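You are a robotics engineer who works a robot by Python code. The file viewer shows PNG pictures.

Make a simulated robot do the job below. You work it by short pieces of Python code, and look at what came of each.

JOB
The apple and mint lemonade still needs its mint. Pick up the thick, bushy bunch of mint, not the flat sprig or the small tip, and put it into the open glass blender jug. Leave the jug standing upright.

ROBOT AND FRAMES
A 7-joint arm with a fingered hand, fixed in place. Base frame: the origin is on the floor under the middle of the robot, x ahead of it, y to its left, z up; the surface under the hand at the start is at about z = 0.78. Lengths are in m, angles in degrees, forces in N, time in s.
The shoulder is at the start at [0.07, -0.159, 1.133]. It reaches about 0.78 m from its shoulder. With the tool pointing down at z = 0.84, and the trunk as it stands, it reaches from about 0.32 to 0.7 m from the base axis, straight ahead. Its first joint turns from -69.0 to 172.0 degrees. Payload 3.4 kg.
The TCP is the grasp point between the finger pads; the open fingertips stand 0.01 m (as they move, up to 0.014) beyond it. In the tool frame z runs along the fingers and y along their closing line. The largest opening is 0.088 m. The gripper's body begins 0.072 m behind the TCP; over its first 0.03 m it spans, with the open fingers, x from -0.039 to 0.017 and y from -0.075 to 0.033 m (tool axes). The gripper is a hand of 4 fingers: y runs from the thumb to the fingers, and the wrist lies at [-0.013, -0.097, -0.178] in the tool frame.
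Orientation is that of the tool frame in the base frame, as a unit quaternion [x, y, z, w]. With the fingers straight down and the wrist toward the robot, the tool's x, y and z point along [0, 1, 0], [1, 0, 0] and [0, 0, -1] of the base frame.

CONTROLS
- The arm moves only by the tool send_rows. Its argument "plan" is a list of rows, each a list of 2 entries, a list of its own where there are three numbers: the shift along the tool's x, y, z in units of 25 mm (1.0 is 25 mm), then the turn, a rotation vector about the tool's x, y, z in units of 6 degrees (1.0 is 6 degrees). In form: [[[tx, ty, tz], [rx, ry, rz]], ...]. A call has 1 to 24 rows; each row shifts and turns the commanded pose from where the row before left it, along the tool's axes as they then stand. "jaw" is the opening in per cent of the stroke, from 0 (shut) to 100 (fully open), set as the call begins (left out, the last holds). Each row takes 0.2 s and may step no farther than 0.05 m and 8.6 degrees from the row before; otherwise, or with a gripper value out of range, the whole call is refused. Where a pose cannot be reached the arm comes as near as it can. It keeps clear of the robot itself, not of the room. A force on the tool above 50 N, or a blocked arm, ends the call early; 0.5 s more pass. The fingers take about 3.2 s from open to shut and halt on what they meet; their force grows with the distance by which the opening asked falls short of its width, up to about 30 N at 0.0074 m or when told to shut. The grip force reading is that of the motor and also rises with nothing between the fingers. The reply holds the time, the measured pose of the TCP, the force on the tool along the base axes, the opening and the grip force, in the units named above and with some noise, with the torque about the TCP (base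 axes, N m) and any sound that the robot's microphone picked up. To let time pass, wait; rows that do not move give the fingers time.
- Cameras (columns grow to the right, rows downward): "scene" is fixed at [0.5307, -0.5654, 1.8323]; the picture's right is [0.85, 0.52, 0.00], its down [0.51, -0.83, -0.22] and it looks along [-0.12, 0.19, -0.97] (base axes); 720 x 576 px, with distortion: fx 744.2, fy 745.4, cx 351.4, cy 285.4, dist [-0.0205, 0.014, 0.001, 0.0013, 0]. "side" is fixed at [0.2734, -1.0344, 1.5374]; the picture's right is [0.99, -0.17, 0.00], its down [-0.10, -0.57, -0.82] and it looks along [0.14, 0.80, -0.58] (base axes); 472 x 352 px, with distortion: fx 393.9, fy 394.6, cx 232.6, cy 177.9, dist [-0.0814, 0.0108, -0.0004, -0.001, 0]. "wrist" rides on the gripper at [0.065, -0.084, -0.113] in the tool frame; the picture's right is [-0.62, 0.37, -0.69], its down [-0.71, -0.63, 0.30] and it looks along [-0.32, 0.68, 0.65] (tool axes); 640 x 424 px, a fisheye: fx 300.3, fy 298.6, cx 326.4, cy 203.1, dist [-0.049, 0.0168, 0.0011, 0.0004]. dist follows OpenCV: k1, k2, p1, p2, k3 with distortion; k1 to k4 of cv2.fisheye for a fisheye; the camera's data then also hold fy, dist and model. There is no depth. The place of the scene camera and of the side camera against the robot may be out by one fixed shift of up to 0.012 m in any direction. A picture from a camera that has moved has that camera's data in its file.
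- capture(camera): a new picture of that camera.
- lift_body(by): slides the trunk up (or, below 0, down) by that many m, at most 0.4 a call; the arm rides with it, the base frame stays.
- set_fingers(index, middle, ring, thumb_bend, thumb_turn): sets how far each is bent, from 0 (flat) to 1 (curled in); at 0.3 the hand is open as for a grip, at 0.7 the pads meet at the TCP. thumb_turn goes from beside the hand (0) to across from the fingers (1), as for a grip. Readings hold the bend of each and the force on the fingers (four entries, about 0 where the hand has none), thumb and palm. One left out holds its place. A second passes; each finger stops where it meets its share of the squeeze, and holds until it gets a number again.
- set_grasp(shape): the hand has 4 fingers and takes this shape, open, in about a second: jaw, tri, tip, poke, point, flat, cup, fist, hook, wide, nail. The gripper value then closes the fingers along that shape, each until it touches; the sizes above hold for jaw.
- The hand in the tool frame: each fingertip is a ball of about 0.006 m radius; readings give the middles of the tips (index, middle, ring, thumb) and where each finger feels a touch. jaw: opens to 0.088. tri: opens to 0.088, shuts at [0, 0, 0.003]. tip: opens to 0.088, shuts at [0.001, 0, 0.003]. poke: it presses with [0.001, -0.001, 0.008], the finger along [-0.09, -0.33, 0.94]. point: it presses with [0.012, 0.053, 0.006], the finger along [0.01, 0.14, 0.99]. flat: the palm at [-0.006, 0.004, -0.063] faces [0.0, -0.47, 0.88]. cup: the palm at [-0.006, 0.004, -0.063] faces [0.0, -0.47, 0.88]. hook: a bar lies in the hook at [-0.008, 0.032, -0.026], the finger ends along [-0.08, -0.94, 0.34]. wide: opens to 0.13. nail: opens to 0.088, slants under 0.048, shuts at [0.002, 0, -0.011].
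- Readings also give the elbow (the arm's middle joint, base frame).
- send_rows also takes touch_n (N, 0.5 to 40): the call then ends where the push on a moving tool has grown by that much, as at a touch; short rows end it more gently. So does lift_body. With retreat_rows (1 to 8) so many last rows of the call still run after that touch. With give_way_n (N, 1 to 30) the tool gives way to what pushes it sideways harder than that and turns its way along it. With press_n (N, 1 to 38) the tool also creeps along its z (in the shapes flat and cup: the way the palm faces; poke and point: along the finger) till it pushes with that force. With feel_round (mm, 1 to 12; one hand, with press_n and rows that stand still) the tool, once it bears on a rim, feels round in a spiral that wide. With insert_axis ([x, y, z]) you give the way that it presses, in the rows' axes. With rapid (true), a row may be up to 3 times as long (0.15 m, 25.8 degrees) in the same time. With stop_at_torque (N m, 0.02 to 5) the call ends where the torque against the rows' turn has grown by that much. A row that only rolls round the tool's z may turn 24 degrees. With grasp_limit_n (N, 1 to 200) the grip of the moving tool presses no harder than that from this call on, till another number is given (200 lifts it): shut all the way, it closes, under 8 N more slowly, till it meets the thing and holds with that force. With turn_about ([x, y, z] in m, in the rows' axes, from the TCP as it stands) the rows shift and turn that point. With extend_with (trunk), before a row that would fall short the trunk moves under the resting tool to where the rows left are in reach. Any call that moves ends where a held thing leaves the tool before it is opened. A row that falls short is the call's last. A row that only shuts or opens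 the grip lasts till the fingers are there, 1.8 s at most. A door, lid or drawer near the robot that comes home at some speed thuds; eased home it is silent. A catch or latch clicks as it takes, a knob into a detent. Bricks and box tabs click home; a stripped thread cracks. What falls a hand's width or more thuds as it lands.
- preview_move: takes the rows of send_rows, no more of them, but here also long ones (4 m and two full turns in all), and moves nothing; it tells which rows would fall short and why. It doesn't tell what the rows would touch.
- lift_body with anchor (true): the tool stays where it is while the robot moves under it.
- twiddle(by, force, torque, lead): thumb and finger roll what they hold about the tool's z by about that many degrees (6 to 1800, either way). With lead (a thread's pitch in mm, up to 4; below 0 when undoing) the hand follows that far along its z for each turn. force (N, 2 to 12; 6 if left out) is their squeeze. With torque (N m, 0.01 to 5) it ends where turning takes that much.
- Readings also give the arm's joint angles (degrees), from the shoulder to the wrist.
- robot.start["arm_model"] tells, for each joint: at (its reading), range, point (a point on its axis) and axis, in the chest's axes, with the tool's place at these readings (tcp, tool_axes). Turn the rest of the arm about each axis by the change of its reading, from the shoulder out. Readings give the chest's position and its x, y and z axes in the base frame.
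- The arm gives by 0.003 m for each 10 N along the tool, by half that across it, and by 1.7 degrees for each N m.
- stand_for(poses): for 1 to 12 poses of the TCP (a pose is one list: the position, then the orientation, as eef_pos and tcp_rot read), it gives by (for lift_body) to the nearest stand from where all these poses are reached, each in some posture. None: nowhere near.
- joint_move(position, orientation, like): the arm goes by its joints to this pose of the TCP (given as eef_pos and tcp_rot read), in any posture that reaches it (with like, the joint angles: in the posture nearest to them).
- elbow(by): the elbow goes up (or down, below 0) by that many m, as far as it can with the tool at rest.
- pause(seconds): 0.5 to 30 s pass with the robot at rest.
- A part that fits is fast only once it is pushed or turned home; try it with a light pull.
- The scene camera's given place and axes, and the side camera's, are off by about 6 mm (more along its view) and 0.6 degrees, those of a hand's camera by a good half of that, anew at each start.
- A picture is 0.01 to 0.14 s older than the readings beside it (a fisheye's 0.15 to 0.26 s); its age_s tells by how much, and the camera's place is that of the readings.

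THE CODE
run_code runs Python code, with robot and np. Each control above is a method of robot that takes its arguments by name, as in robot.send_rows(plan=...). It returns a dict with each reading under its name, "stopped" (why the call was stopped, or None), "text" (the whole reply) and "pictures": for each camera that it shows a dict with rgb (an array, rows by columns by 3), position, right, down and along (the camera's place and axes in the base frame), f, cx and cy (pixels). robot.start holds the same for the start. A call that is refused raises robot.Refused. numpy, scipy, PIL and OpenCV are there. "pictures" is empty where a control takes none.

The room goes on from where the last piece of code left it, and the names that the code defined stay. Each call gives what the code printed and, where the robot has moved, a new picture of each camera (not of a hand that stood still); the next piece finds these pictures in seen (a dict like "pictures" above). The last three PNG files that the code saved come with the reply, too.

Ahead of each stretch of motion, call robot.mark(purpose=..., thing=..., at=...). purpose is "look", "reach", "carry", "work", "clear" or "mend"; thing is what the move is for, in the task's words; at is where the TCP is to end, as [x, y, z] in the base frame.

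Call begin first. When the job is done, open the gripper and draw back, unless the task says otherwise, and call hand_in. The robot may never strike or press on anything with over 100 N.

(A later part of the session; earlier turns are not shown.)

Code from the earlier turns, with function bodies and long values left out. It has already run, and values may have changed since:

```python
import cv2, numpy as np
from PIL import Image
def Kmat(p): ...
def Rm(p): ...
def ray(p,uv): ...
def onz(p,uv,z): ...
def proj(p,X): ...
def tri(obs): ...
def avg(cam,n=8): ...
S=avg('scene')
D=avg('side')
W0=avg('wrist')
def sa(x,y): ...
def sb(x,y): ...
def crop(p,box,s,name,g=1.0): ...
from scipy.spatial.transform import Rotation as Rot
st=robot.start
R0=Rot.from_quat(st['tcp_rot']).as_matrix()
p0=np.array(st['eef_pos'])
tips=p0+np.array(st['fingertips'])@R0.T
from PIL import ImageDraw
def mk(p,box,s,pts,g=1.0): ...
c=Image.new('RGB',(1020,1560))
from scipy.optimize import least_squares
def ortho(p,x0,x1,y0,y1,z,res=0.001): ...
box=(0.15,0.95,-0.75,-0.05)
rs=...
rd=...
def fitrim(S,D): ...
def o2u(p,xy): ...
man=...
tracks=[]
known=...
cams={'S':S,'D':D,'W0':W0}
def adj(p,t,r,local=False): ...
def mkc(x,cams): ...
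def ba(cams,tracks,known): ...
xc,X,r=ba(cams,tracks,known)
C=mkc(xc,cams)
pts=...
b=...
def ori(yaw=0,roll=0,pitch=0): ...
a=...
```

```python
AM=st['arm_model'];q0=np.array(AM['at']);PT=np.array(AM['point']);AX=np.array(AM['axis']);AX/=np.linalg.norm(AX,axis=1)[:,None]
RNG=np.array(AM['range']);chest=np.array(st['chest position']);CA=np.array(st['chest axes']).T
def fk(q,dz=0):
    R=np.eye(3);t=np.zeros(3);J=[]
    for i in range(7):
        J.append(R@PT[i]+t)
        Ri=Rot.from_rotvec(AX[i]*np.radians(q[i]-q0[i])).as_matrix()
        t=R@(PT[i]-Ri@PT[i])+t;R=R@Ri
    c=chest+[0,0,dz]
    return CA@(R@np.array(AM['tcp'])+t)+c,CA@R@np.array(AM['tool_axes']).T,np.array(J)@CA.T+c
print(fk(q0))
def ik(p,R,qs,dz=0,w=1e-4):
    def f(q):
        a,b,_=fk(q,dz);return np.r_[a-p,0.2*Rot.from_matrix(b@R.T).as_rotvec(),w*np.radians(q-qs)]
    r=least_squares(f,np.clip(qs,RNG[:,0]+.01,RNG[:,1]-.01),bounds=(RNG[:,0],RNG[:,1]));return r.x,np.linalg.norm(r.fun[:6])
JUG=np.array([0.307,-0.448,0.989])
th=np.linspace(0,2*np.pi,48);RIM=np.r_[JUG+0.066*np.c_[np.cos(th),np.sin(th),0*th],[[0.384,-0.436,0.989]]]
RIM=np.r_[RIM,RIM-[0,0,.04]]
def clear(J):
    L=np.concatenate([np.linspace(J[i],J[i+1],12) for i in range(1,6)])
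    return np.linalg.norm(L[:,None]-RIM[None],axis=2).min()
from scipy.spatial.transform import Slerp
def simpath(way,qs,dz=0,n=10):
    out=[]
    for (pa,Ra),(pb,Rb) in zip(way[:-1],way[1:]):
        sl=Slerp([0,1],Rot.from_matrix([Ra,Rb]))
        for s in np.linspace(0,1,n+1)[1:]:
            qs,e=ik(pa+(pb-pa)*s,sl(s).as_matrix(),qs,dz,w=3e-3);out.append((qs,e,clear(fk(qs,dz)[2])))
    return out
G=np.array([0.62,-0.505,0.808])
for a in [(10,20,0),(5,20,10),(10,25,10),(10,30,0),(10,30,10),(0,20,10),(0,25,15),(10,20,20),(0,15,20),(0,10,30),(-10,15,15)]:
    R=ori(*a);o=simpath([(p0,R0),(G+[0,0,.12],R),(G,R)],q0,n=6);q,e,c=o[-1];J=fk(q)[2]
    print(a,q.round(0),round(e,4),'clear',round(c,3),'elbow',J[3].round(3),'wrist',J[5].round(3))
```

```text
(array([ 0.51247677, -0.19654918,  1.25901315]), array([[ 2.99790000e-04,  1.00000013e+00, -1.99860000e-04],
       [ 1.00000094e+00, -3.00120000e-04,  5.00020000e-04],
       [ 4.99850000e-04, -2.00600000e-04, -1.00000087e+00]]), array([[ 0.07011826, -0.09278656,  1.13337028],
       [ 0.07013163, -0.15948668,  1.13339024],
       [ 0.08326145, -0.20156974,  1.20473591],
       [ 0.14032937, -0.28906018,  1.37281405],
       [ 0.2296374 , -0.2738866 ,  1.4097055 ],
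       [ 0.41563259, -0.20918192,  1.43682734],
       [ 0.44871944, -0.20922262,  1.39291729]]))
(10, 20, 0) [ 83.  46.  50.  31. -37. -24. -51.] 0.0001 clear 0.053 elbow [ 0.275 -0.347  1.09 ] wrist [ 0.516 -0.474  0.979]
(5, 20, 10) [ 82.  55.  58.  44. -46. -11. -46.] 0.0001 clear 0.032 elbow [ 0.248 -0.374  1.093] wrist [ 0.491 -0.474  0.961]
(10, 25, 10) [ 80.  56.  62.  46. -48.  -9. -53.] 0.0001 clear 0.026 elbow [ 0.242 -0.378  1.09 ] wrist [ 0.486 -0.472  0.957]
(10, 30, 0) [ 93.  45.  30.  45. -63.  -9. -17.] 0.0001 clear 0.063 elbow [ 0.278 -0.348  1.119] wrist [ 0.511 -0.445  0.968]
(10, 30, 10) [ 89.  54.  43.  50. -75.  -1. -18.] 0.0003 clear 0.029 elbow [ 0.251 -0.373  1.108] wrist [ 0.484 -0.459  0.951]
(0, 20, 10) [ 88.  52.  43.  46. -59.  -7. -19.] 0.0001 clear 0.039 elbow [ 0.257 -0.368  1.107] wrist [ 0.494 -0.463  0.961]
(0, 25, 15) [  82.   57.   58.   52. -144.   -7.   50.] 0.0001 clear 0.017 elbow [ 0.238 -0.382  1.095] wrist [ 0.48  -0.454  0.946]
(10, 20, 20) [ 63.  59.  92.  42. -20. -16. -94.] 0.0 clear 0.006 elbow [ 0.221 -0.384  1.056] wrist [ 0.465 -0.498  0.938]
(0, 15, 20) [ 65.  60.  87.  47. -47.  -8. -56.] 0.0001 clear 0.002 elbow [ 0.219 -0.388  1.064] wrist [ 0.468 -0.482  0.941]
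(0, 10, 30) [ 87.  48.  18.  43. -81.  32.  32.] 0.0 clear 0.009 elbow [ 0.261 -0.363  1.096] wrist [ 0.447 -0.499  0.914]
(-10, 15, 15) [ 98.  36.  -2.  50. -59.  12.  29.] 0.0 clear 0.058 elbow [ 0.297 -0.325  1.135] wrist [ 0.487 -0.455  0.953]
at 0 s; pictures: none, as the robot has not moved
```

```python
def links(q,dz=0):
    p,R,J=fk(q,dz)
    a=(J[2]-J[1]);a/=np.linalg.norm(a); b=(J[5]-J[4]);b/=np.linalg.norm(b)
    e1=J[1]+a*((J[3]-J[1])@a);e2=J[4]+b*((J[3]-J[4])@b)
    return np.concatenate([np.linspace(J[1],e1,20),[J[3]],np.linspace(e2,J[5],25),np.linspace(J[5],J[6],4)])
def clr(q,dz=0): return np.linalg.norm(links(q,dz)[:,None]-RIM[None],axis=2).min()
def ik3(p,R,q3,dz=0,qs=np.array([95,40,0,45,-50,5,0.])):
    def f(q):
        a,b,_=fk(q,dz);return np.r_[a-p,0.2*Rot.from_matrix(b@R.T).as_rotvec(),0.05*np.radians(q[2]-q3)]
    r=least_squares(f,qs,bounds=(RNG[:,0],RNG[:,1]));return r.x,np.linalg.norm(r.fun[:6])
for a in [(10,25,0),(10,30,0),(0,20,0),(0,25,0),(0,30,0),(0,30,-5),(-10,20,0),(-10,25,0),(-15,20,5),(-20,20,0)]:
  for dz in (0,0.04):
    s=''
    for q3 in (40,20,0,-20):
        q,e=ik3(G,ori(*a),q3,dz);s+=f' | q3 {q3}: c {clr(q,dz):.3f} q4 {q[3]:.0f} q6 {q[5]:.0f} e {e:.3f}'
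    print(a,dz,s)
def rows(way,pstart,Rstart):
    out=[];p,R=pstart,Rstart
    for pn,Rn in way:
        out.append([list(map(float,R.T@(pn-p)/0.025)),list(map(float,np.degrees(Rot.from_matrix(R.T@Rn).as_rotvec())/6))]);p,R=pn,Rn
    return out
Rg=ori(0,25,0)
r=robot.preview_move(plan=rows([(G+[0,0,.12],Rg),(G,Rg)],p0,R0));print({k:v for k,v in r.items() if k!='pictures'})
```

```text
(10, 25, 0) 0  | q3 40: c 0.058 q4 39 q6 -16 e 0.000 | q3 20: c 0.068 q4 39 q6 -13 e 0.000 | q3 0: c 0.078 q4 39 q6 15 e 0.000 | q3 -20: c 0.086 q4 39 q6 21 e 0.000
(10, 25, 0) 0.04  | q3 40: c 0.063 q4 25 q6 -17 e 0.000 | q3 20: c 0.070 q4 25 q6 -17 e 0.000 | q3 0: c 0.076 q4 25 q6 19 e 0.000 | q3 -20: c 0.081 q4 25 q6 22 e 0.000
(10, 30, 0) 0  | q3 40: c 0.057 q4 45 q6 -13 e 0.000 | q3 20: c 0.069 q4 45 q6 -7 e 0.000 | q3 0: c 0.080 q4 45 q6 7 e 0.000 | q3 -20: c 0.090 q4 45 q6 15 e 0.000
(10, 30, 0) 0.04  | q3 40: c 0.064 q4 34 q6 -10 e 0.000 | q3 20: c 0.073 q4 34 q6 -7 e 0.000 | q3 0: c 0.082 q4 34 q6 10 e 0.000 | q3 -20: c 0.088 q4 34 q6 15 e 0.000
(0, 20, 0) 0  | q3 40: c 0.065 q4 35 q6 -20 e 0.000 | q3 20: c 0.075 q4 35 q6 -17 e 0.000 | q3 0: c 0.085 q4 35 q6 -17 e 0.000 | q3 -20: c 0.092 q4 35 q6 -21 e 0.000
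(0, 20, 0) 0.04  | q3 40: c 0.069 q4 11 q6 -25 e 0.000 | q3 20: c 0.073 q4 11 q6 -24 e 0.000 | q3 0: c 0.076 q4 11 q6 -25 e 0.000 | q3 -20: c 0.079 q4 11 q6 26 e 0.000
(0, 25, 0) 0  | q3 40: c 0.067 q4 40 q6 -18 e 0.000 | q3 20: c 0.079 q4 40 q6 -13 e 0.000 | q3 0: c 0.090 q4 40 q6 -10 e 0.000 | q3 -20: c 0.099 q4 40 q6 -14 e 0.000
(0, 25, 0) 0.04  | q3 40: c 0.074 q4 27 q6 -16 e 0.000 | q3 20: c 0.083 q4 27 q6 -13 e 0.000 | q3 0: c 0.090 q4 27 q6 -13 e 0.000 | q3 -20: c 0.096 q4 27 q6 16 e 0.000
(0, 30, 0) 0  | q3 40: c 0.068 q4 44 q6 -19 e 0.000 | q3 20: c 0.082 q4 44 q6 -13 e 0.000 | q3 0: c 0.095 q4 44 q6 -6 e 0.000 | q3 -20: c 0.106 q4 44 q6 -8 e 0.000
(0, 30, 0) 0.04  | q3 40: c 0.077 q4 33 q6 -15 e 0.000 | q3 20: c 0.087 q4 33 q6 -10 e 0.000 | q3 0: c 0.096 q4 33 q6 -7 e 0.000 | q3 -20: c 0.104 q4 33 q6 9 e 0.000
(0, 30, -5) 0  | q3 40: c 0.081 q4 37 q6 -25 e 0.000 | q3 20: c 0.094 q4 37 q6 -19 e 0.000 | q3 0: c 0.106 q4 37 q6 -15 e 0.000 | q3 -20: c 0.116 q4 37 q6 -14 e 0.000
(0, 30, -5) 0.04  | q3 40: c 0.089 q4 20 q6 -22 e 0.000 | q3 20: c 0.097 q4 20 q6 -20 e 0.000 | q3 0: c 0.103 q4 20 q6 -18 e 0.000 | q3 -20: c 0.108 q4 20 q6 -19 e 0.000
(-10, 20, 0) 0  | q3 40: c 0.074 q4 35 q6 -23 e 0.000 | q3 20: c 0.086 q4 35 q6 -19 e 0.000 | q3 0: c 0.096 q4 35 q6 -16 e 0.000 | q3 -20: c 0.105 q4 35 q6 -17 e 0.000
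(-10, 20, 0) 0.04  | q3 40: c 0.081 q4 11 q6 -25 e 0.000 | q3 20: c 0.085 q4 11 q6 -24 e 0.000 | q3 0: c 0.089 q4 11 q6 -23 e 0.000 | q3 -20: c 0.092 q4 11 q6 -24 e 0.000
(-10, 25, 0) 0  | q3 40: c 0.079 q4 38 q6 -24 e 0.000 | q3 20: c 0.091 q4 38 q6 -19 e 0.000 | q3 0: c 0.103 q4 38 q6 -14 e 0.000 | q3 -20: c 0.113 q4 38 q6 -13 e 0.000
(-10, 25, 0) 0.04  | q3 40: c 0.087 q4 23 q6 -21 e 0.000 | q3 20: c 0.095 q4 23 q6 -18 e 0.000 | q3 0: c 0.102 q4 23 q6 -16 e 0.000 | q3 -20: c 0.107 q4 23 q6 -16 e 0.000
(-15, 20, 5) 0  | q3 40: c 0.068 q4 43 q6 -21 e 0.000 | q3 20: c 0.081 q4 43 q6 -14 e 0.000 | q3 0: c 0.094 q4 43 q6 -8 e 0.000 | q3 -20: c 0.104 q4 43 q6 -8 e 0.000
(-15, 20, 5) 0.04  | q3 40: c 0.076 q4 31 q6 -16 e 0.000 | q3 20: c 0.086 q4 31 q6 -12 e 0.000 | q3 0: c 0.095 q4 31 q6 -9 e 0.000 | q3 -20: c 0.101 q4 31 q6 -10 e 0.000
(-20, 20, 0) 0  | q3 40: c 0.086 q4 31 q6 -29 e 0.000 | q3 20: c 0.097 q4 31 q6 -25 e 0.000 | q3 0: c 0.107 q4 31 q6 -21 e 0.000 | q3 -20: c 0.116 q4 31 q6 -20 e 0.000
(-20, 20, 0) 0.04  | q3 40: c 0.090 q4 11 q6 -28 e 0.003 | q3 20: c 0.095 q4 11 q6 -26 e 0.003 | q3 0: c 0.100 q4 11 q6 -25 e 0.003 | q3 -20: c 0.103 q4 11 q6 -25 e 0.003
{'stopped': None, 'text': 'every row is in reach\nfingertips at the last pose, as now bent (base frame): [[0.668, -0.501, 0.805], [0.669, -0.514, 0.81], [0.669, -0.525, 0.819], [0.569, -0.505, 0.808]]', 'every row is in reach': '', 'fingertips at the last pose, as now bent (base frame)': [[0.668, -0.501, 0.805], [0.669, -0.514, 0.81], [0.669, -0.525, 0.819], [0.569, -0.505, 0.808]]}
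at 0 s; pictures: scene, wrist, side
```

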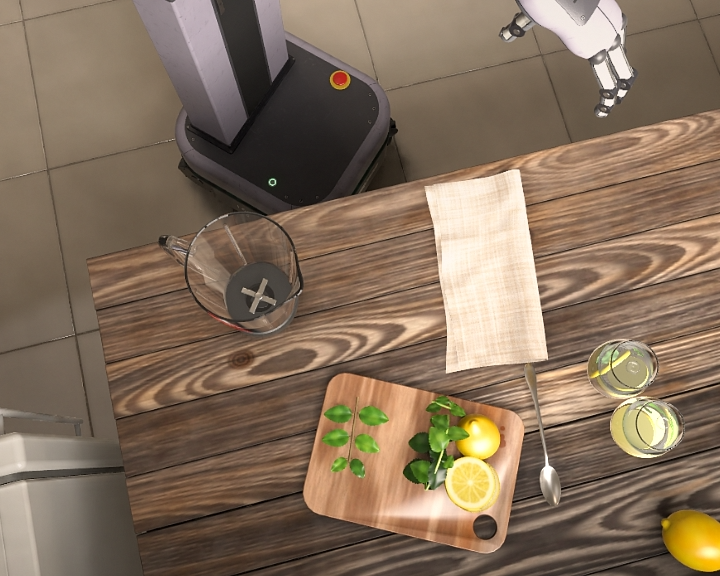

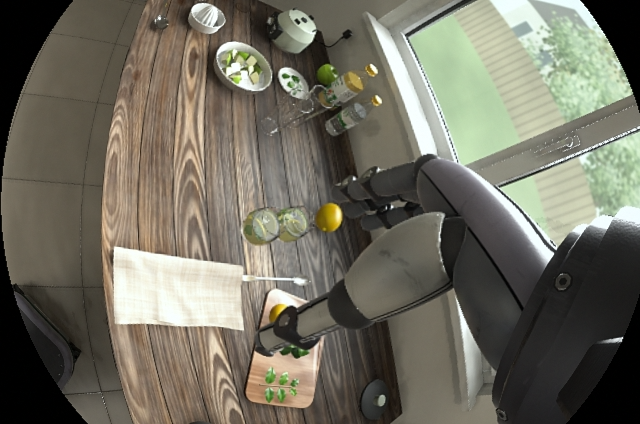

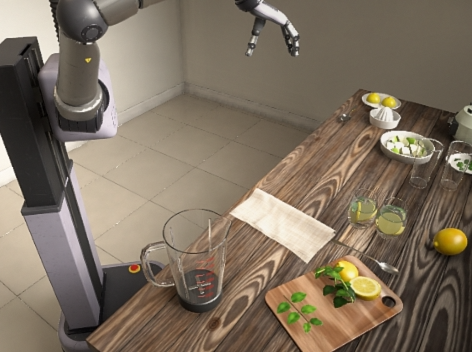

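```python
Rg=ori(3,28,-2);PRE=np.array([0.617,-0.49,0.91])
qg,e=ik3(G,Rg,0);print(qg.round(0),e,clr(qg))
qp,e=ik3(PRE,Rg,0,qs=np.array([115,35,0,55,-20,-25,0.]));print(qp.round(0),e,clr(qp))
for s in np.linspace(0,1,9):
    q=q0+(qp-q0)*s;print(fk(q)[0].round(3),round(clr(q),3))
for q,e,c in simpath([(PRE,Rg),(G,Rg)],qp,n=5): print(q.round(0),round(clr(q),3))
```

```text
[ 95.  32.   0.  41.  -6. -10. -39.] 3.178088745759451e-14 0.09359433919195005
[118.  35.  -0.  59. -48. -15.  -8.] 1.1903442001172003e-09 0.1550304092411839
[ 0.512 -0.197  1.259] 0.338
[ 0.55  -0.225  1.221] 0.336
[ 0.581 -0.257  1.179] 0.331
[ 0.606 -0.292  1.134] 0.324
[ 0.622 -0.33   1.087] 0.309
[ 0.631 -0.37   1.039] 0.271
[ 0.633 -0.41   0.993] 0.235
[ 0.628 -0.451  0.95 ] 0.195
[ 0.617 -0.49   0.91 ] 0.155
[114.  36.   1.  57. -47. -13.  -8.] 0.141
[110.  36.   3.  54. -47. -12.  -9.] 0.127
[105.  36.   6.  50. -46. -12. -10.] 0.113
[100.  37.  10.  46. -46. -12. -12.] 0.099
[ 94.  37.  15.  41. -45. -12. -15.] 0.085
at 0 s; pictures: none, as the robot has not moved
```

```python
def show(r):
    print({k:r.get(k) for k in ('stopped','time_s','eef_pos','tcp_rot','wrist_force','width','grasp_force','finger forces','fingertips','joint angles','chest position')})
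    print('clear',clr(np.array(r['joint angles']),r['chest position'][2]-chest[2]))
qp,e=ik3(PRE,Rg,-8,qs=qp);print(qp.round(0))
robot.mark(purpose='reach',thing='the bushy bunch of mint',at=PRE.tolist())
r=robot.joint_move(position=PRE.tolist(),orientation=Rot.from_matrix(Rg).as_quat().tolist(),like=qp.tolist());show(r);print(r['text'])
```

```text
[118.  30.  -8.  59. -23. -12. -24.]
{'stopped': None, 'time_s': 3.0, 'eef_pos': [0.6175, -0.4895, 0.9094], 'tcp_rot': [0.67, 0.701, -0.179, 0.166], 'wrist_force': [-0.2, 0.5, 0.1], 'width': 0.0878, 'grasp_force': 0.1, 'finger forces': [0.0, 0.0, 0.1, 0.0, 0.0, 0.0], 'fingertips': [[0.0043, 0.0488, 0.0022], [-0.0092, 0.0505, 0.003], [-0.0233, 0.0499, 0.0002], [0.0002, -0.0501, 0.0016]], 'joint angles': [118.2, 30.0, -8.6, 59.7, -22.2, -11.4, -25.1], 'chest position': [0.0015, -0.0019, 1.1333]}
clear 0.15830091664693666
time_s: 3.0
eef_pos: [0.6175, -0.4895, 0.9094]
tcp_rot: [0.67, 0.701, -0.179, 0.166]
wrist_force: [-0.2, 0.5, 0.1]
wrist_torque: [0.03, -0.02, -0.02]
width: 0.0878
grasp_force: 0.1
shape: jaw
bend: [0.3, 0.3, 0.3, 0.3, 0.97]
finger forces: [0.0, 0.0, 0.1, 0.0, 0.0, 0.0]
fingertips: [[0.0043, 0.0488, 0.0022], [-0.0092, 0.0505, 0.003], [-0.0233, 0.0499, 0.0002], [0.0002, -0.0501, 0.0016]]
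joint angles: [118.2, 30.0, -8.6, 59.7, -22.2, -11.4, -25.1]
elbow: [0.2931, -0.2997, 1.2225]
trunk travel left (down, up): [-0.756, 0.084]
chest position: [0.0015, -0.0019, 1.1333]
chest axes: [[1.0, 0.0, -0.0009], [0.0, 1.0, 0.0017], [0.0009, -0.0017, 1.0]]
at 3 s; pictures: scene, wrist, side
```

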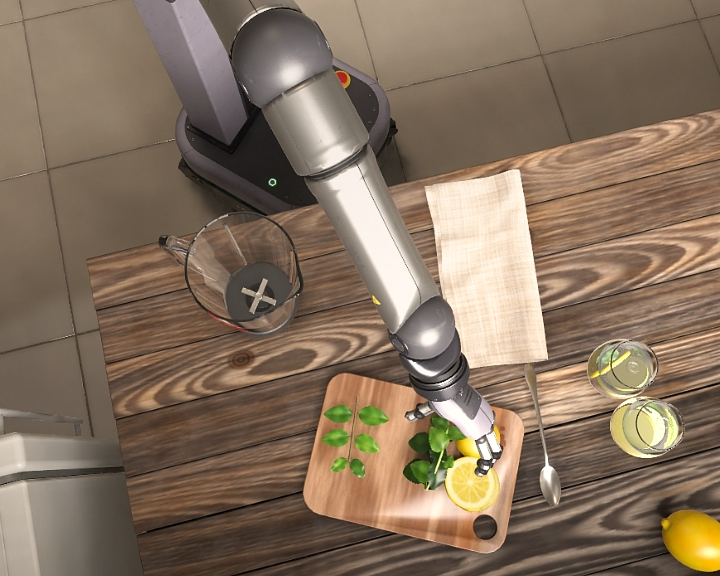

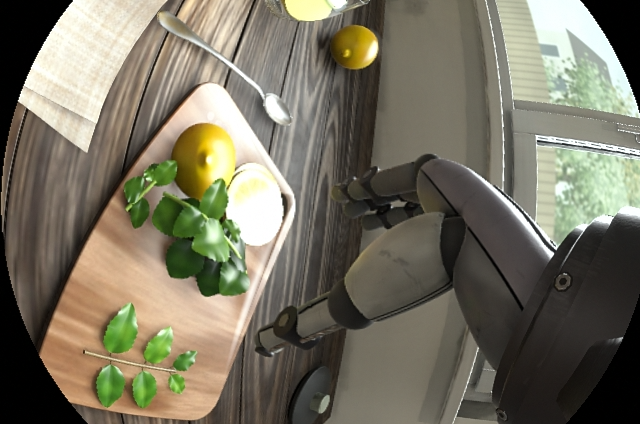

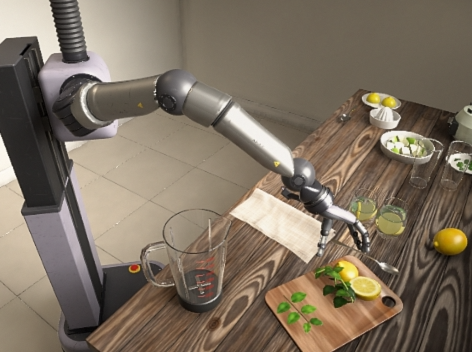

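```python
W1=avg('wrist');S1=avg('scene');D1=avg('side');r1=r
crop(W1,(115,110,300,305),6,'a.png',0.8)
crop(W1,(70,290,210,420),6,'b.png')
def pose(r): return np.array(r['eef_pos']),Rot.from_quat(r['tcp_rot']).as_matrix()
def tipsw(r):
    p,R=pose(r);return p+np.array(r['fingertips'])@R.T
t1=tipsw(r1)
C=mkc(xc,{'S':S,'D':D,'W0':W0,'W1':W1,'S1':S1,'D1':D1})
a=mk(C['S1'],(310,385,520,500),5,t1);b=mk(C['D1'],(270,200,390,340),7,t1)
c=Image.new('RGB',(1050,1555));c.paste(a,(0,0));c.paste(b,(0,575));c.save('c.png')
```

```text
at 3 s; pictures: a.png, b.png, c.png
```

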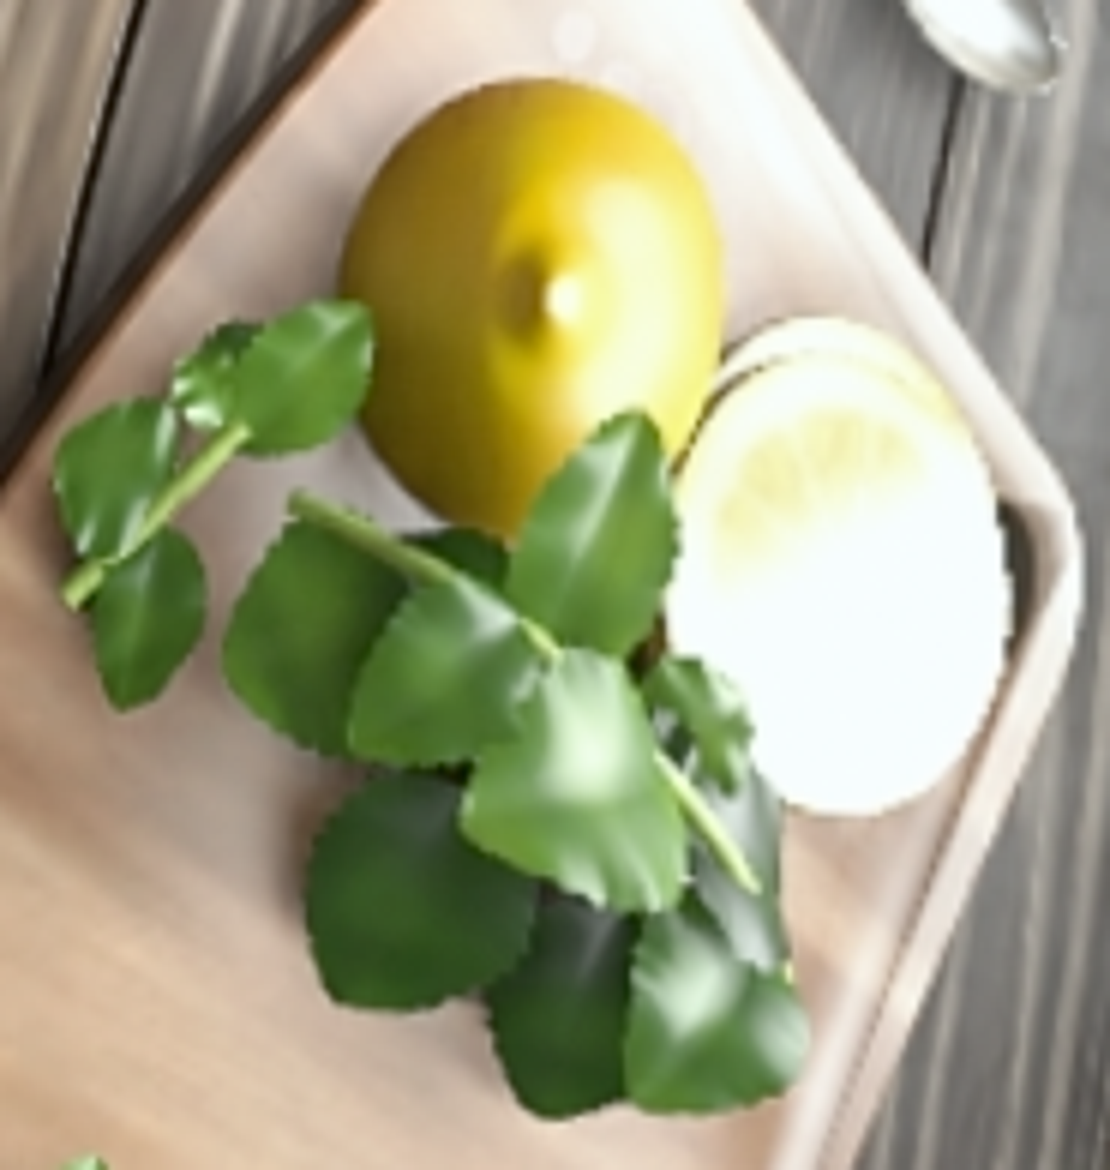

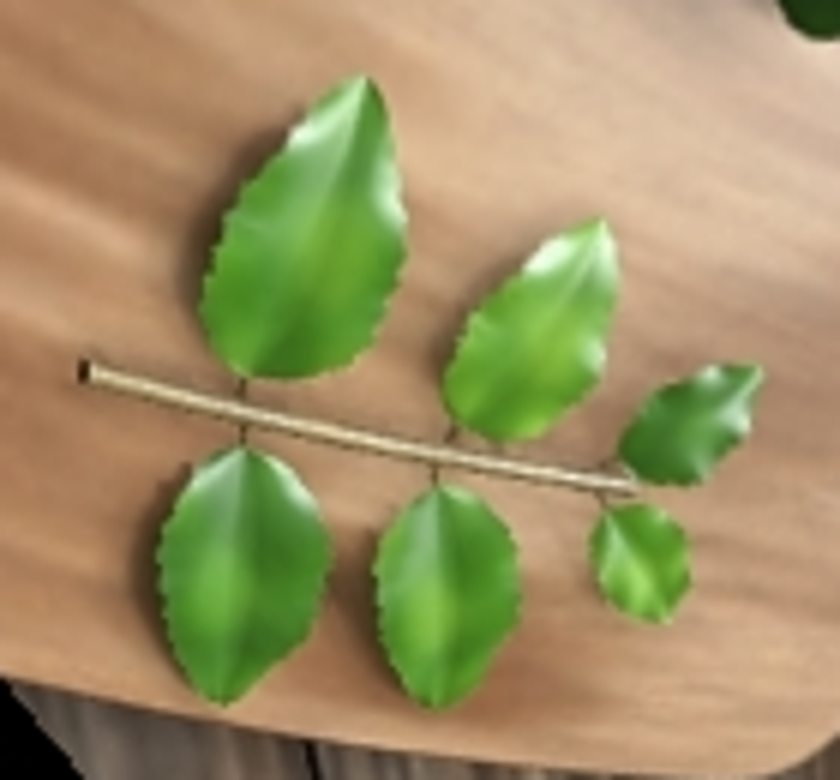

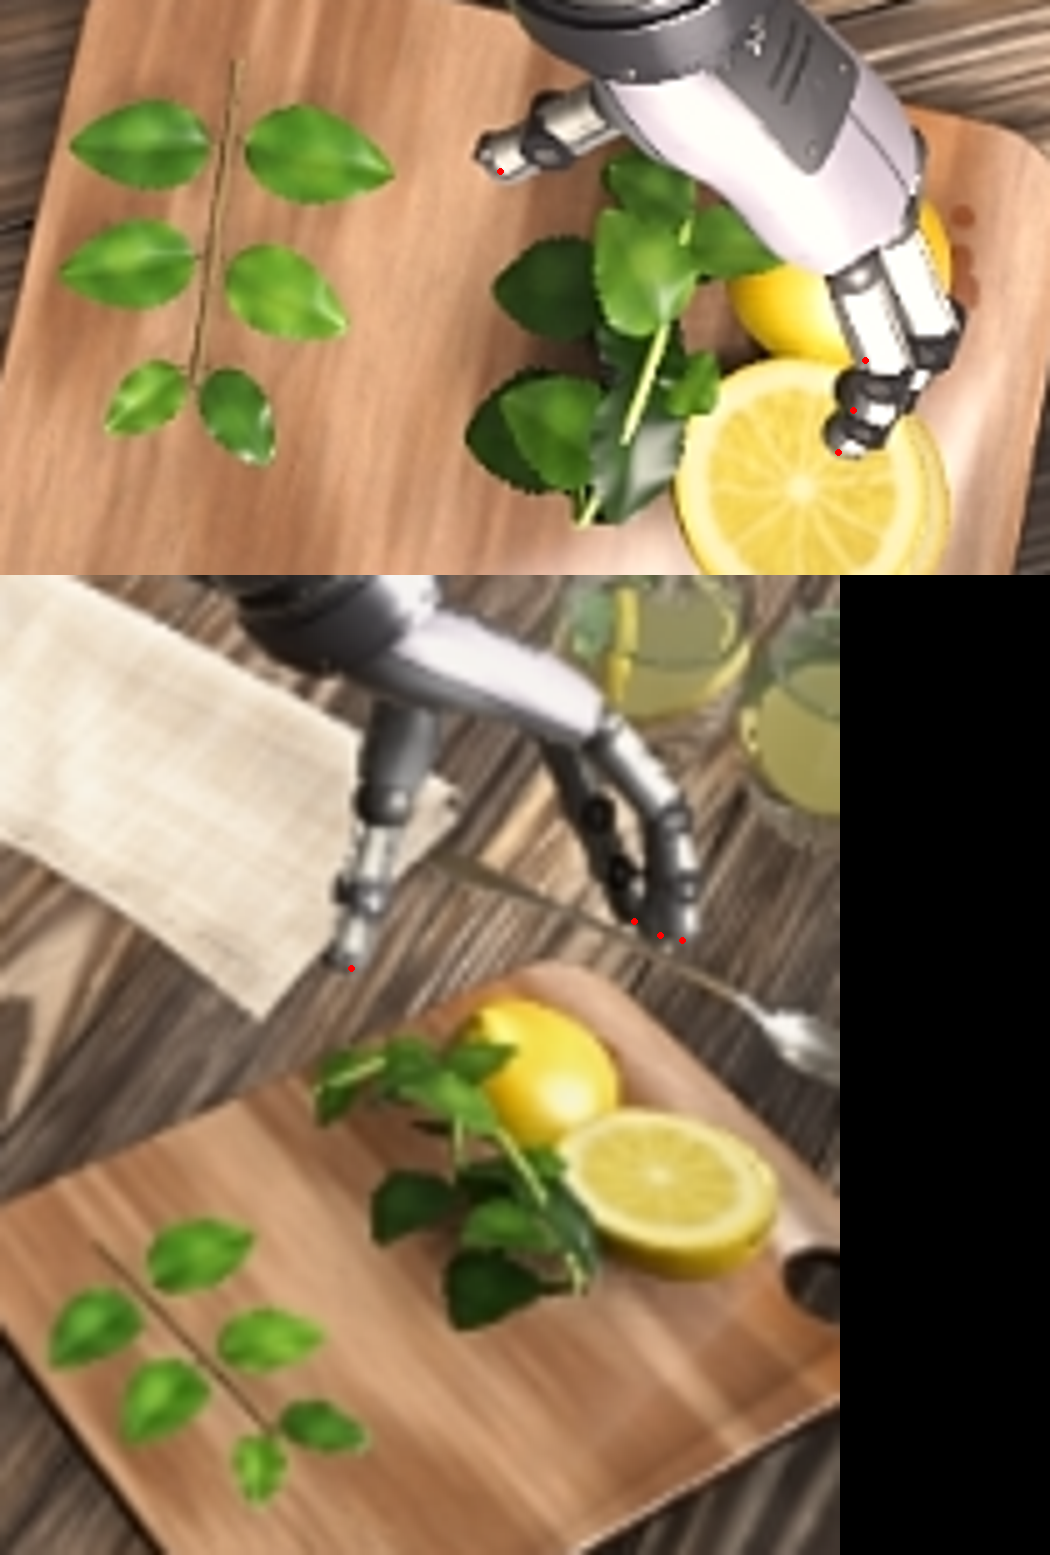

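```python
wa=lambda x,y:(115+x/6-.5,110+y/6-.5)
wb=lambda x,y:(70+x/6-.5,290+y/6-.5)
sc=lambda x,y:(310+x/5-.5,385+y/5-.5)
dc=lambda x,y:(270+x/7-.5,200+(y-575)/7-.5)
s8=lambda x,y:(395+x/8-.5,385+y/8-.5)
d12=lambda x,y:(305+x/12-.5,250+y/12-.5)
w0=lambda x,y:(235+x/7-.5,280+y/7-.5)
T={'sprig stem':{'S':sc(238,60),'D':dc(95,1240),'W1':wb(85,371),'W0':w0(172,735)},
'sl1':{'S':sc(396,176),'D':dc(254,1232),'W1':wb(365,74),'W0':w0(255,607)},
'sl2':{'S':sc(68,147),'D':dc(50,1363),'W1':wb(222,706),'W0':w0(238,860)},
'sl3':{'S':sc(347,334),'D':dc(326,1335),'W1':wb(603,216),'W0':w0(368,643)},
'sl4':{'S':sc(59,273),'D':dc(122,1440),'W1':wb(436,712),'W0':w0(327,859)},
'sl5':{'S':sc(270,464),'D':dc(369,1443),'W1':wb(762,368)},
'tipstem a':{'S':s8(297,135),'W1':wa(70,600),'D':d12(122,290)},
'tipstem b':{'S':s8(447,188),'W1':wa(245,430),'D':d12(240,233)},
'tip leafL':{'S':s8(246,203),'W1':wa(122,712),'D':d12(130,342)},
'tip leafR':{'S':s8(567,243),'W1':wa(364,304)},
'leafR tip':{'S':s8(597,405),'W1':wa(640,410),'D':d12(466,212)},
'stem free end':{'S':s8(320,708),'W1':wa(757,890)},
'stem +y end':{'S':s8(424,240),'W1':wa(294,500)},
'dark1 tip':{'S':s8(108,465),'W1':wa(332,1000),'D':d12(228,546)},
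'dark2 tip':{'S':s8(65,703),'W1':wa(545,1117),'D':d12(365,693)},
'leaf3 tip':{'S':s8(122,642),'W1':wa(632,1102),'D':d12(372,545)},
'top leaf tip':{'S':s8(285,337),'W1':wa(461,822)},
'top2 leaf tip':{'S':s8(297,255),'W1':wa(352,748)},
'stem gap':{'S':s8(417,372),'W1':wa(540,640)},
'nip':{'S':s8(625,295),'W1':wa(548,298),'D':d12(395,160)},
'base':{'S':s8(250,840),'D':d12(572,632)},
'smallleaf':{'S':s8(432,620),'W1':wa(703,720),'D':d12(510,405)},
'lemon ctr':{'S':s8(603,780),'D':d12(708,428)},
}
tr=list(T.values())+[tracks[i] for i in (0,1,2,3,11,12,14)]
cams={'S':S,'D':D,'W0':W0,'W1':W1}
kn=known+[('S',sc(503,165),t1[3]),('S',sc(845,440),t1[2]),('D',dc(350,955),t1[3]),('D',dc(682,928),t1[2])]
xc,X,rr=ba(cams,tr,kn);print(xc.round(4),np.abs(rr.fun).max(),rr.fun[-16:].round(1))
C=mkc(xc,cams)
for k,t in T.items(): print(k,tri([(C[c],u) for c,u in t.items()]))
print(X[-7:].round(4));print(fitrim(C['S'],C['D']))
def grid(p,z,name,box=(0.56,0.73,-0.57,-0.41),res=0.0002):
    im=ortho(p,*box,z,res).copy();im=(255*(im/255.)**.75).astype(np.uint8)
    for x in np.arange(box[0],box[1],.01):
        u=int(round((x-box[0])/res));cv2.line(im,(u,0),(u,2000),(255,255,255),1);cv2.putText(im,f'{x:.2f}',(u+2,12),0,.4,(0,0,255))
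    for y in np.arange(box[2],box[3],.01):
        v=int(round((box[3]-y)/res));cv2.line(im,(0,v),(2000,v),(255,255,255),1);cv2.putText(im,f'{y:.2f}',(2,v-2),0,.4,(0,0,255))
    Image.fromarray(im).save(name)
grid(C['S'],0.812,'a.png')
```

```text
[-0.0003  0.0012  0.0004  0.0015 -0.     -0.0072 -0.0002 -0.0047 -0.0007
  0.0038 -0.0074  0.001  -0.0006 -0.0008 -0.0012  0.0026  0.0068  0.0004
 -0.0007 -0.0038 -0.0004] 2.079689774659433 [ 0.2 -0.5  0.4  0.1 -0.2 -0.1 -0.5  0.2  0.4 -0.1 -0.   0.2  0.2  0.3
 -0.3  0.1]
sprig stem (array([ 0.494 , -0.4961,  0.7932]), [0.0002, 0.0004, 0.0004, 0.0003])
sl1 (array([ 0.5473, -0.5012,  0.7916]), [0.0002, 0.0001, 0.0003, 0.0001])
sl2 (array([ 0.4663, -0.5403,  0.7937]), [0.0006, 0.0003, 0.0001, 0.0005])
sl3 (array([ 0.5573, -0.5449,  0.7921]), [0.0003, 0.0004, 0.0011, 0.0015])
sl4 (array([ 0.4814, -0.5712,  0.7935]), [0.0002, 0.0005, 0.0001, 0.0002])
sl5 (array([ 0.5568, -0.5853,  0.792 ]), [0.0004, 0.0003, 0.0003])
tipstem a (array([ 0.5863, -0.4493,  0.7929]), [0.0005, 0.0005, 0.0009])
tipstem b (array([ 0.6126, -0.4449,  0.8   ]), [0.0008, 0.0, 0.0007])
tip leafL (array([ 0.5839, -0.4635,  0.7936]), [0.0003, 0.0002, 0.0002])
tip leafR (array([ 0.6342, -0.4419,  0.7999]), [0.0002, 0.0002])
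leafR tip (array([ 0.6495, -0.4659,  0.8221]), [0.0007, 0.0002, 0.0005])
stem free end (array([ 0.6337, -0.5316,  0.821 ]), [0.0, 0.0])
stem +y end (array([ 0.6127, -0.4544,  0.8028]), [0.0001, 0.0001])
dark1 tip (array([ 0.5858, -0.5137,  0.7913]), [0.0004, 0.0007, 0.0007])
dark2 tip (array([ 0.599 , -0.5521,  0.7938]), [0.0001, 0.0, 0.0001])
leaf3 tip (array([ 0.6007, -0.5389,  0.82  ]), [0.0004, 0.0003, 0.0004])
top leaf tip (array([ 0.5983, -0.4832,  0.8302]), [0.0002, 0.0002])
top2 leaf tip (array([ 0.5938, -0.47  ,  0.8257]), [0.0, 0.0])
stem gap (array([ 0.6202, -0.4766,  0.8266]), [0.0002, 0.0002])
nip (array([ 0.6442, -0.4476,  0.8195]), [0.0008, 0.0013, 0.0017])
base (array([ 0.6359, -0.5558,  0.8078]), [0.0004, 0.0004])
smallleaf (array([ 0.6425, -0.5095,  0.8159]), [0.0006, 0.0002, 0.0005])
lemon ctr (array([ 0.6812, -0.5173,  0.8094]), [0.0002, 0.0002])
[[ 0.5288 -0.0864  0.7927]
 [ 0.4218 -0.1777  0.7835]
 [ 0.5847 -0.4015  0.7818]
 [ 0.6953 -0.3169  0.7947]
 [ 0.3274 -0.5345  0.7833]
 [ 0.7297 -0.5573  0.7891]
 [ 0.0658  0.1476  0.2569]]
(array([ 0.3050366 , -0.44935438,  0.98620885,  0.06563747]), np.float64(0.0009096370152544553))
at 3 s; pictures: a.png
```

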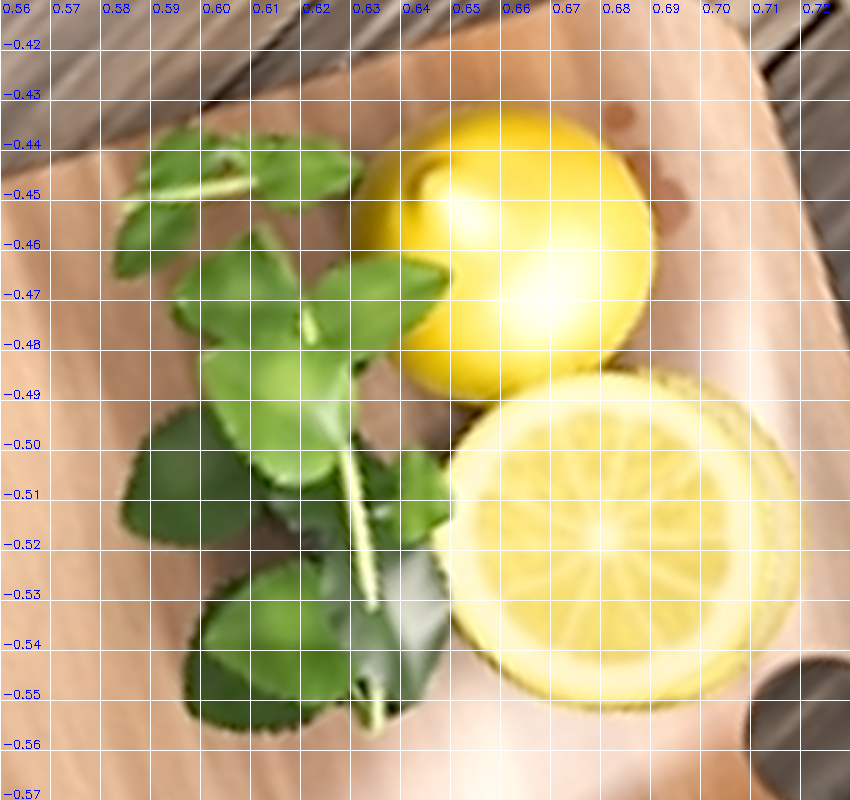

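```python
cmd=[PRE.copy(),Rg.copy()]
def lin(pa,Ra,pb,Rb,n,ease=False):
    sl=Slerp([0,1],Rot.from_matrix([Ra,Rb]));ss=np.linspace(0,1,n+1)[1:]
    if ease: ss=0.5*ss+0.5*(3*ss**2-2*ss**3)
    return [(pa+(np.array(pb)-pa)*s,sl(min(s,1)).as_matrix()) for s in ss]
def go(way,**kw):
    global cmd
    r=robot.send_rows(plan=rows(way,*cmd),**kw)
    cmd=list(pose(r)) if r['stopped'] else [np.array(way[-1][0]),way[-1][1]]
    show(r);print('tips',tipsw(r).round(4).tolist());return r
Rg=ori(9,27,-2);A=np.array([0.618,-0.506,0.823])
robot.mark(purpose='reach',thing='the bushy bunch of mint',at=A.tolist())
r=go(lin(*cmd,A+[0,0.002,0.025],Rg,5,True),jaw=68)
if not r['stopped'] and clr(np.array(r['joint angles']),r['chest position'][2]-chest[2])>0.095:
    r=go(lin(*cmd,A,Rg,5),touch_n=2.5)
W2=avg('wrist',4);S2=avg('scene',4);D2=avg('side',4)
crop(W2,(190,90,440,380),4,'a.png',.7);crop(S2,(380,385,520,520),7,'b.png',.7);crop(D2,(290,220,400,320),9,'c.png',.7)
```

```text
{'stopped': None, 'time_s': 4.5, 'eef_pos': [0.618, -0.504, 0.848], 'tcp_rot': [0.635, 0.735, -0.167, 0.166], 'wrist_force': [-0.1, -0.4, 0.2], 'width': 0.0632, 'grasp_force': 0.1, 'finger forces': [0.0, 0.0, 0.0, 0.0, 0.0, 0.0], 'fingertips': [[0.0052, 0.0357, 0.0044], [-0.0088, 0.0358, 0.0033], [-0.0226, 0.0359, 0.0005], [0.0002, -0.0359, 0.0028]], 'joint angles': [105.2, 39.5, 8.5, 49.4, -25.1, -11.8, -38.4], 'chest position': [0.0015, -0.0021, 1.1333]}
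clear 0.10557004770305774
tips [[0.6528, -0.4966, 0.8405], [0.6548, -0.5083, 0.8478], [0.6567, -0.5192, 0.8566], [0.5825, -0.51, 0.8467]]
{'stopped': None, 'time_s': 6.0, 'eef_pos': [0.6179, -0.5051, 0.8218], 'tcp_rot': [0.635, 0.735, -0.167, 0.166], 'wrist_force': [-0.7, -1.0, -0.2], 'width': 0.0634, 'grasp_force': 0.1, 'finger forces': [0.0, 0.0, 0.0, 0.0, 0.0, 0.1], 'fingertips': [[0.0052, 0.0357, 0.0044], [-0.0088, 0.0358, 0.0033], [-0.0226, 0.0359, 0.0005], [0.0002, -0.0359, 0.0028]], 'joint angles': [98.8, 40.0, 13.1, 44.9, -24.4, -11.3, -40.5], 'chest position': [0.0015, -0.002, 1.1333]}
clear 0.08672020748857295
tips [[0.6527, -0.4977, 0.8143], [0.6547, -0.5094, 0.8216], [0.6566, -0.5203, 0.8304], [0.5824, -0.5111, 0.8205]]
at 6 s; pictures: scene, wrist, side, a.png, b.png, c.png
```

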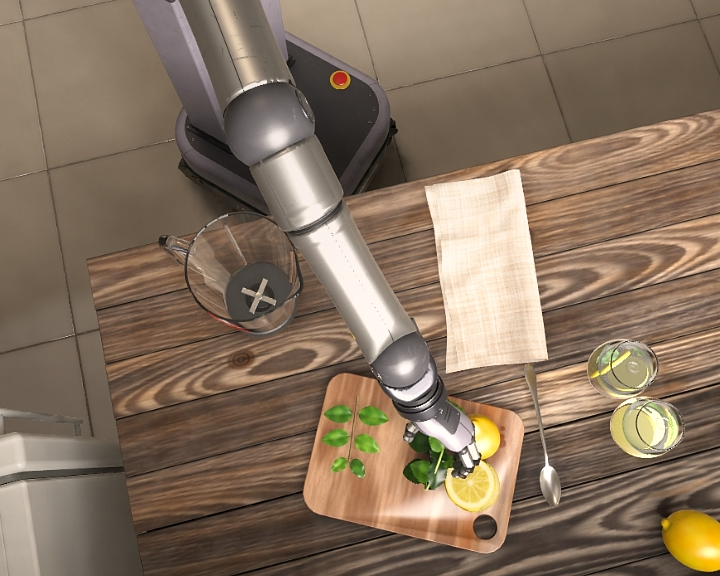

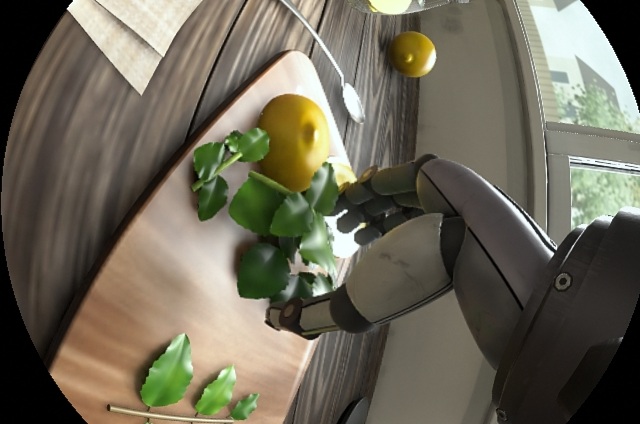

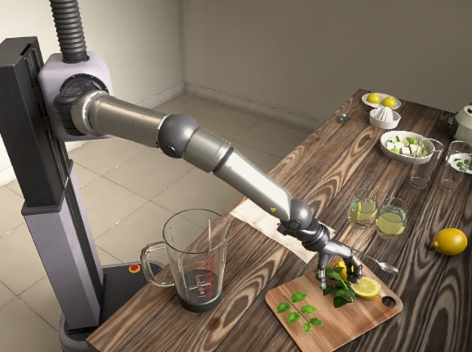

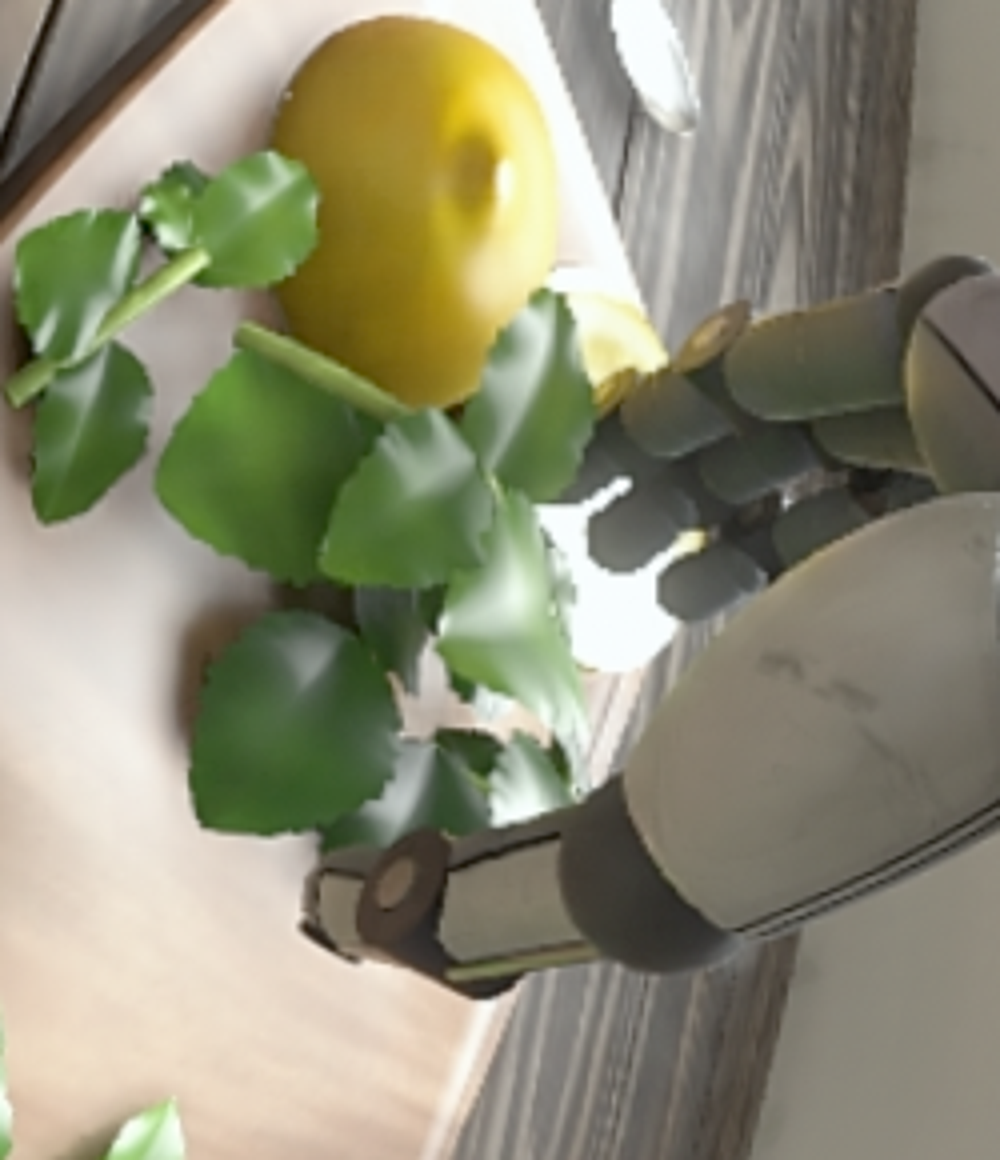

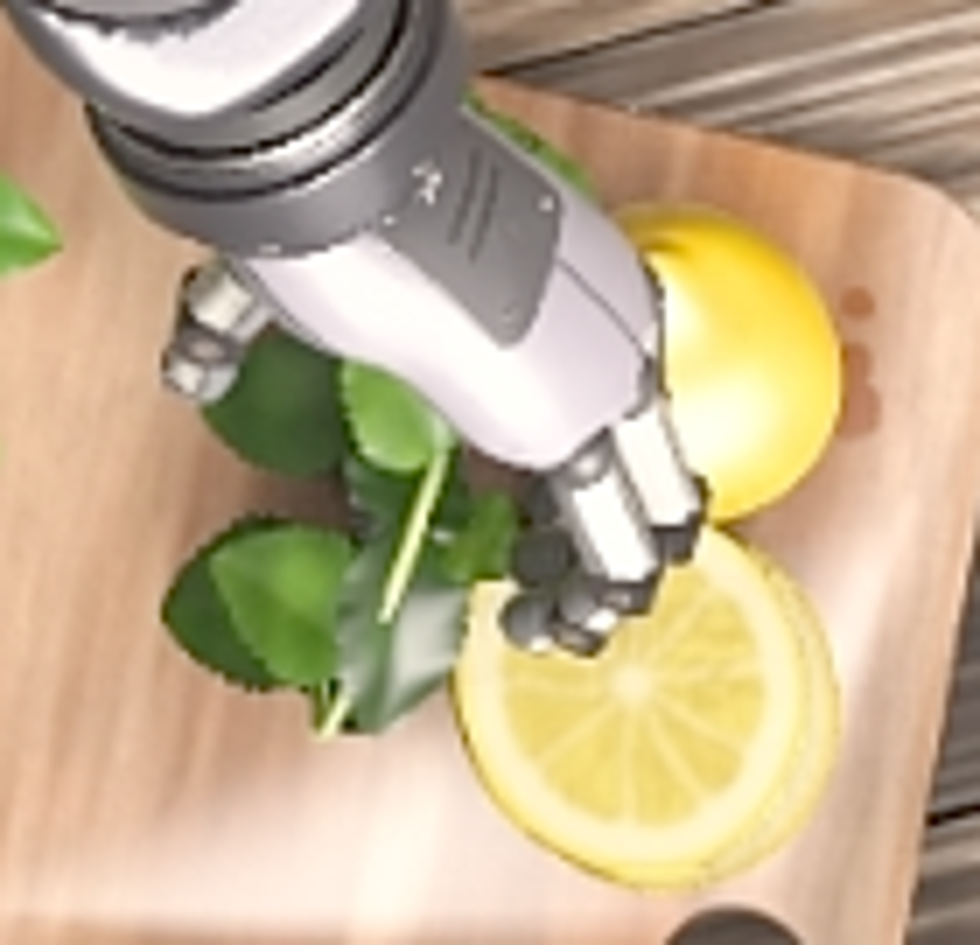

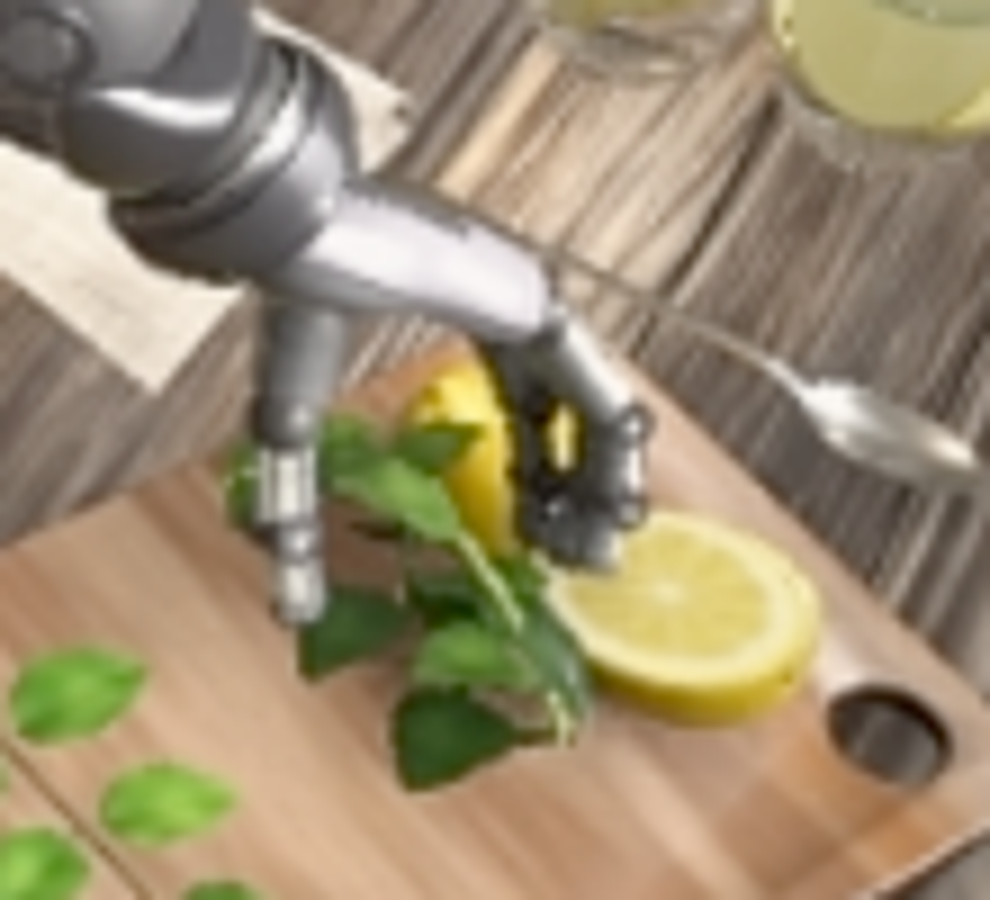

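```python
B=np.array([0.6175,-0.5065,0.811])
robot.mark(purpose='reach',thing='the bushy bunch of mint',at=B.tolist())
way=[(A+(B-A)*s,Rg) for s in (0.02,0.06,0.15,0.35,0.6,0.82,1.0)]
r=go(way,jaw=38,grasp_limit_n=8,touch_n=2.5)
def views():
    global W2,S2,D2
    W2=avg('wrist',4);S2=avg('scene',4);D2=avg('side',4)
    crop(W2,(190,90,440,380),4,'a.png',.7);crop(S2,(380,385,520,520),7,'b.png',.7);crop(D2,(290,220,400,320),9,'c.png',.7)
views();print(r['text'])
```

```text
{'stopped': "stopped in row 7: the force on the tool changed by as much as was asked; the commanded pose now lies on the row's line, as far along as the tool got", 'time_s': 8.5, 'eef_pos': [0.6192, -0.5064, 0.8178], 'tcp_rot': [0.635, 0.735, -0.167, 0.166], 'wrist_force': [0.5, -0.2, 0.1], 'width': 0.0328, 'grasp_force': 0.1, 'finger forces': [0.1, 0.0, 0.0, 0.0, 0.0, 0.1], 'fingertips': [[0.0047, 0.0224, 0.0027], [-0.0085, 0.0229, 0.0034], [-0.0229, 0.0225, 0.0002], [-0.0005, -0.0248, 0.0039]], 'joint angles': [97.0, 40.0, 14.7, 43.1, -24.1, -11.7, -41.3], 'chest position': [0.0015, -0.002, 1.1333]}
clear 0.08341525772223081
tips [[0.6408, -0.5004, 0.8125], [0.6431, -0.5123, 0.8179], [0.6446, -0.5235, 0.8273], [0.5948, -0.512, 0.8154]]
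time_s: 8.5
eef_pos: [0.6192, -0.5064, 0.8178]
tcp_rot: [0.635, 0.735, -0.167, 0.166]
wrist_force: [0.5, -0.2, 0.1]
wrist_torque: [0.0, -0.01, 0.03]
width: 0.0328
grasp_force: 0.1
shape: jaw
bend: [0.55, 0.55, 0.55, 0.56, 1.0]
finger forces: [0.1, 0.0, 0.0, 0.0, 0.0, 0.1]
fingertips: [[0.0047, 0.0224, 0.0027], [-0.0085, 0.0229, 0.0034], [-0.0229, 0.0225, 0.0002], [-0.0005, -0.0248, 0.0039]]
joint angles: [97.0, 40.0, 14.7, 43.1, -24.1, -11.7, -41.3]
elbow: [0.2898, -0.3344, 1.1325]
joints allow a turn about the tool's z of: [80.0, -20.0]
trunk travel left (down, up): [-0.756, 0.084]
chest position: [0.0015, -0.002, 1.1333]
chest axes: [[1.0, 0.0, -0.0009], [0.0, 1.0, 0.0017], [0.0009, -0.0017, 1.0]]
stopped in row 7: the force on the tool changed by as much as was asked; the commanded pose now lies on the row's line, as far along as the tool got
at 8 s; pictures: scene, wrist, side, a.png, b.png, c.png
```

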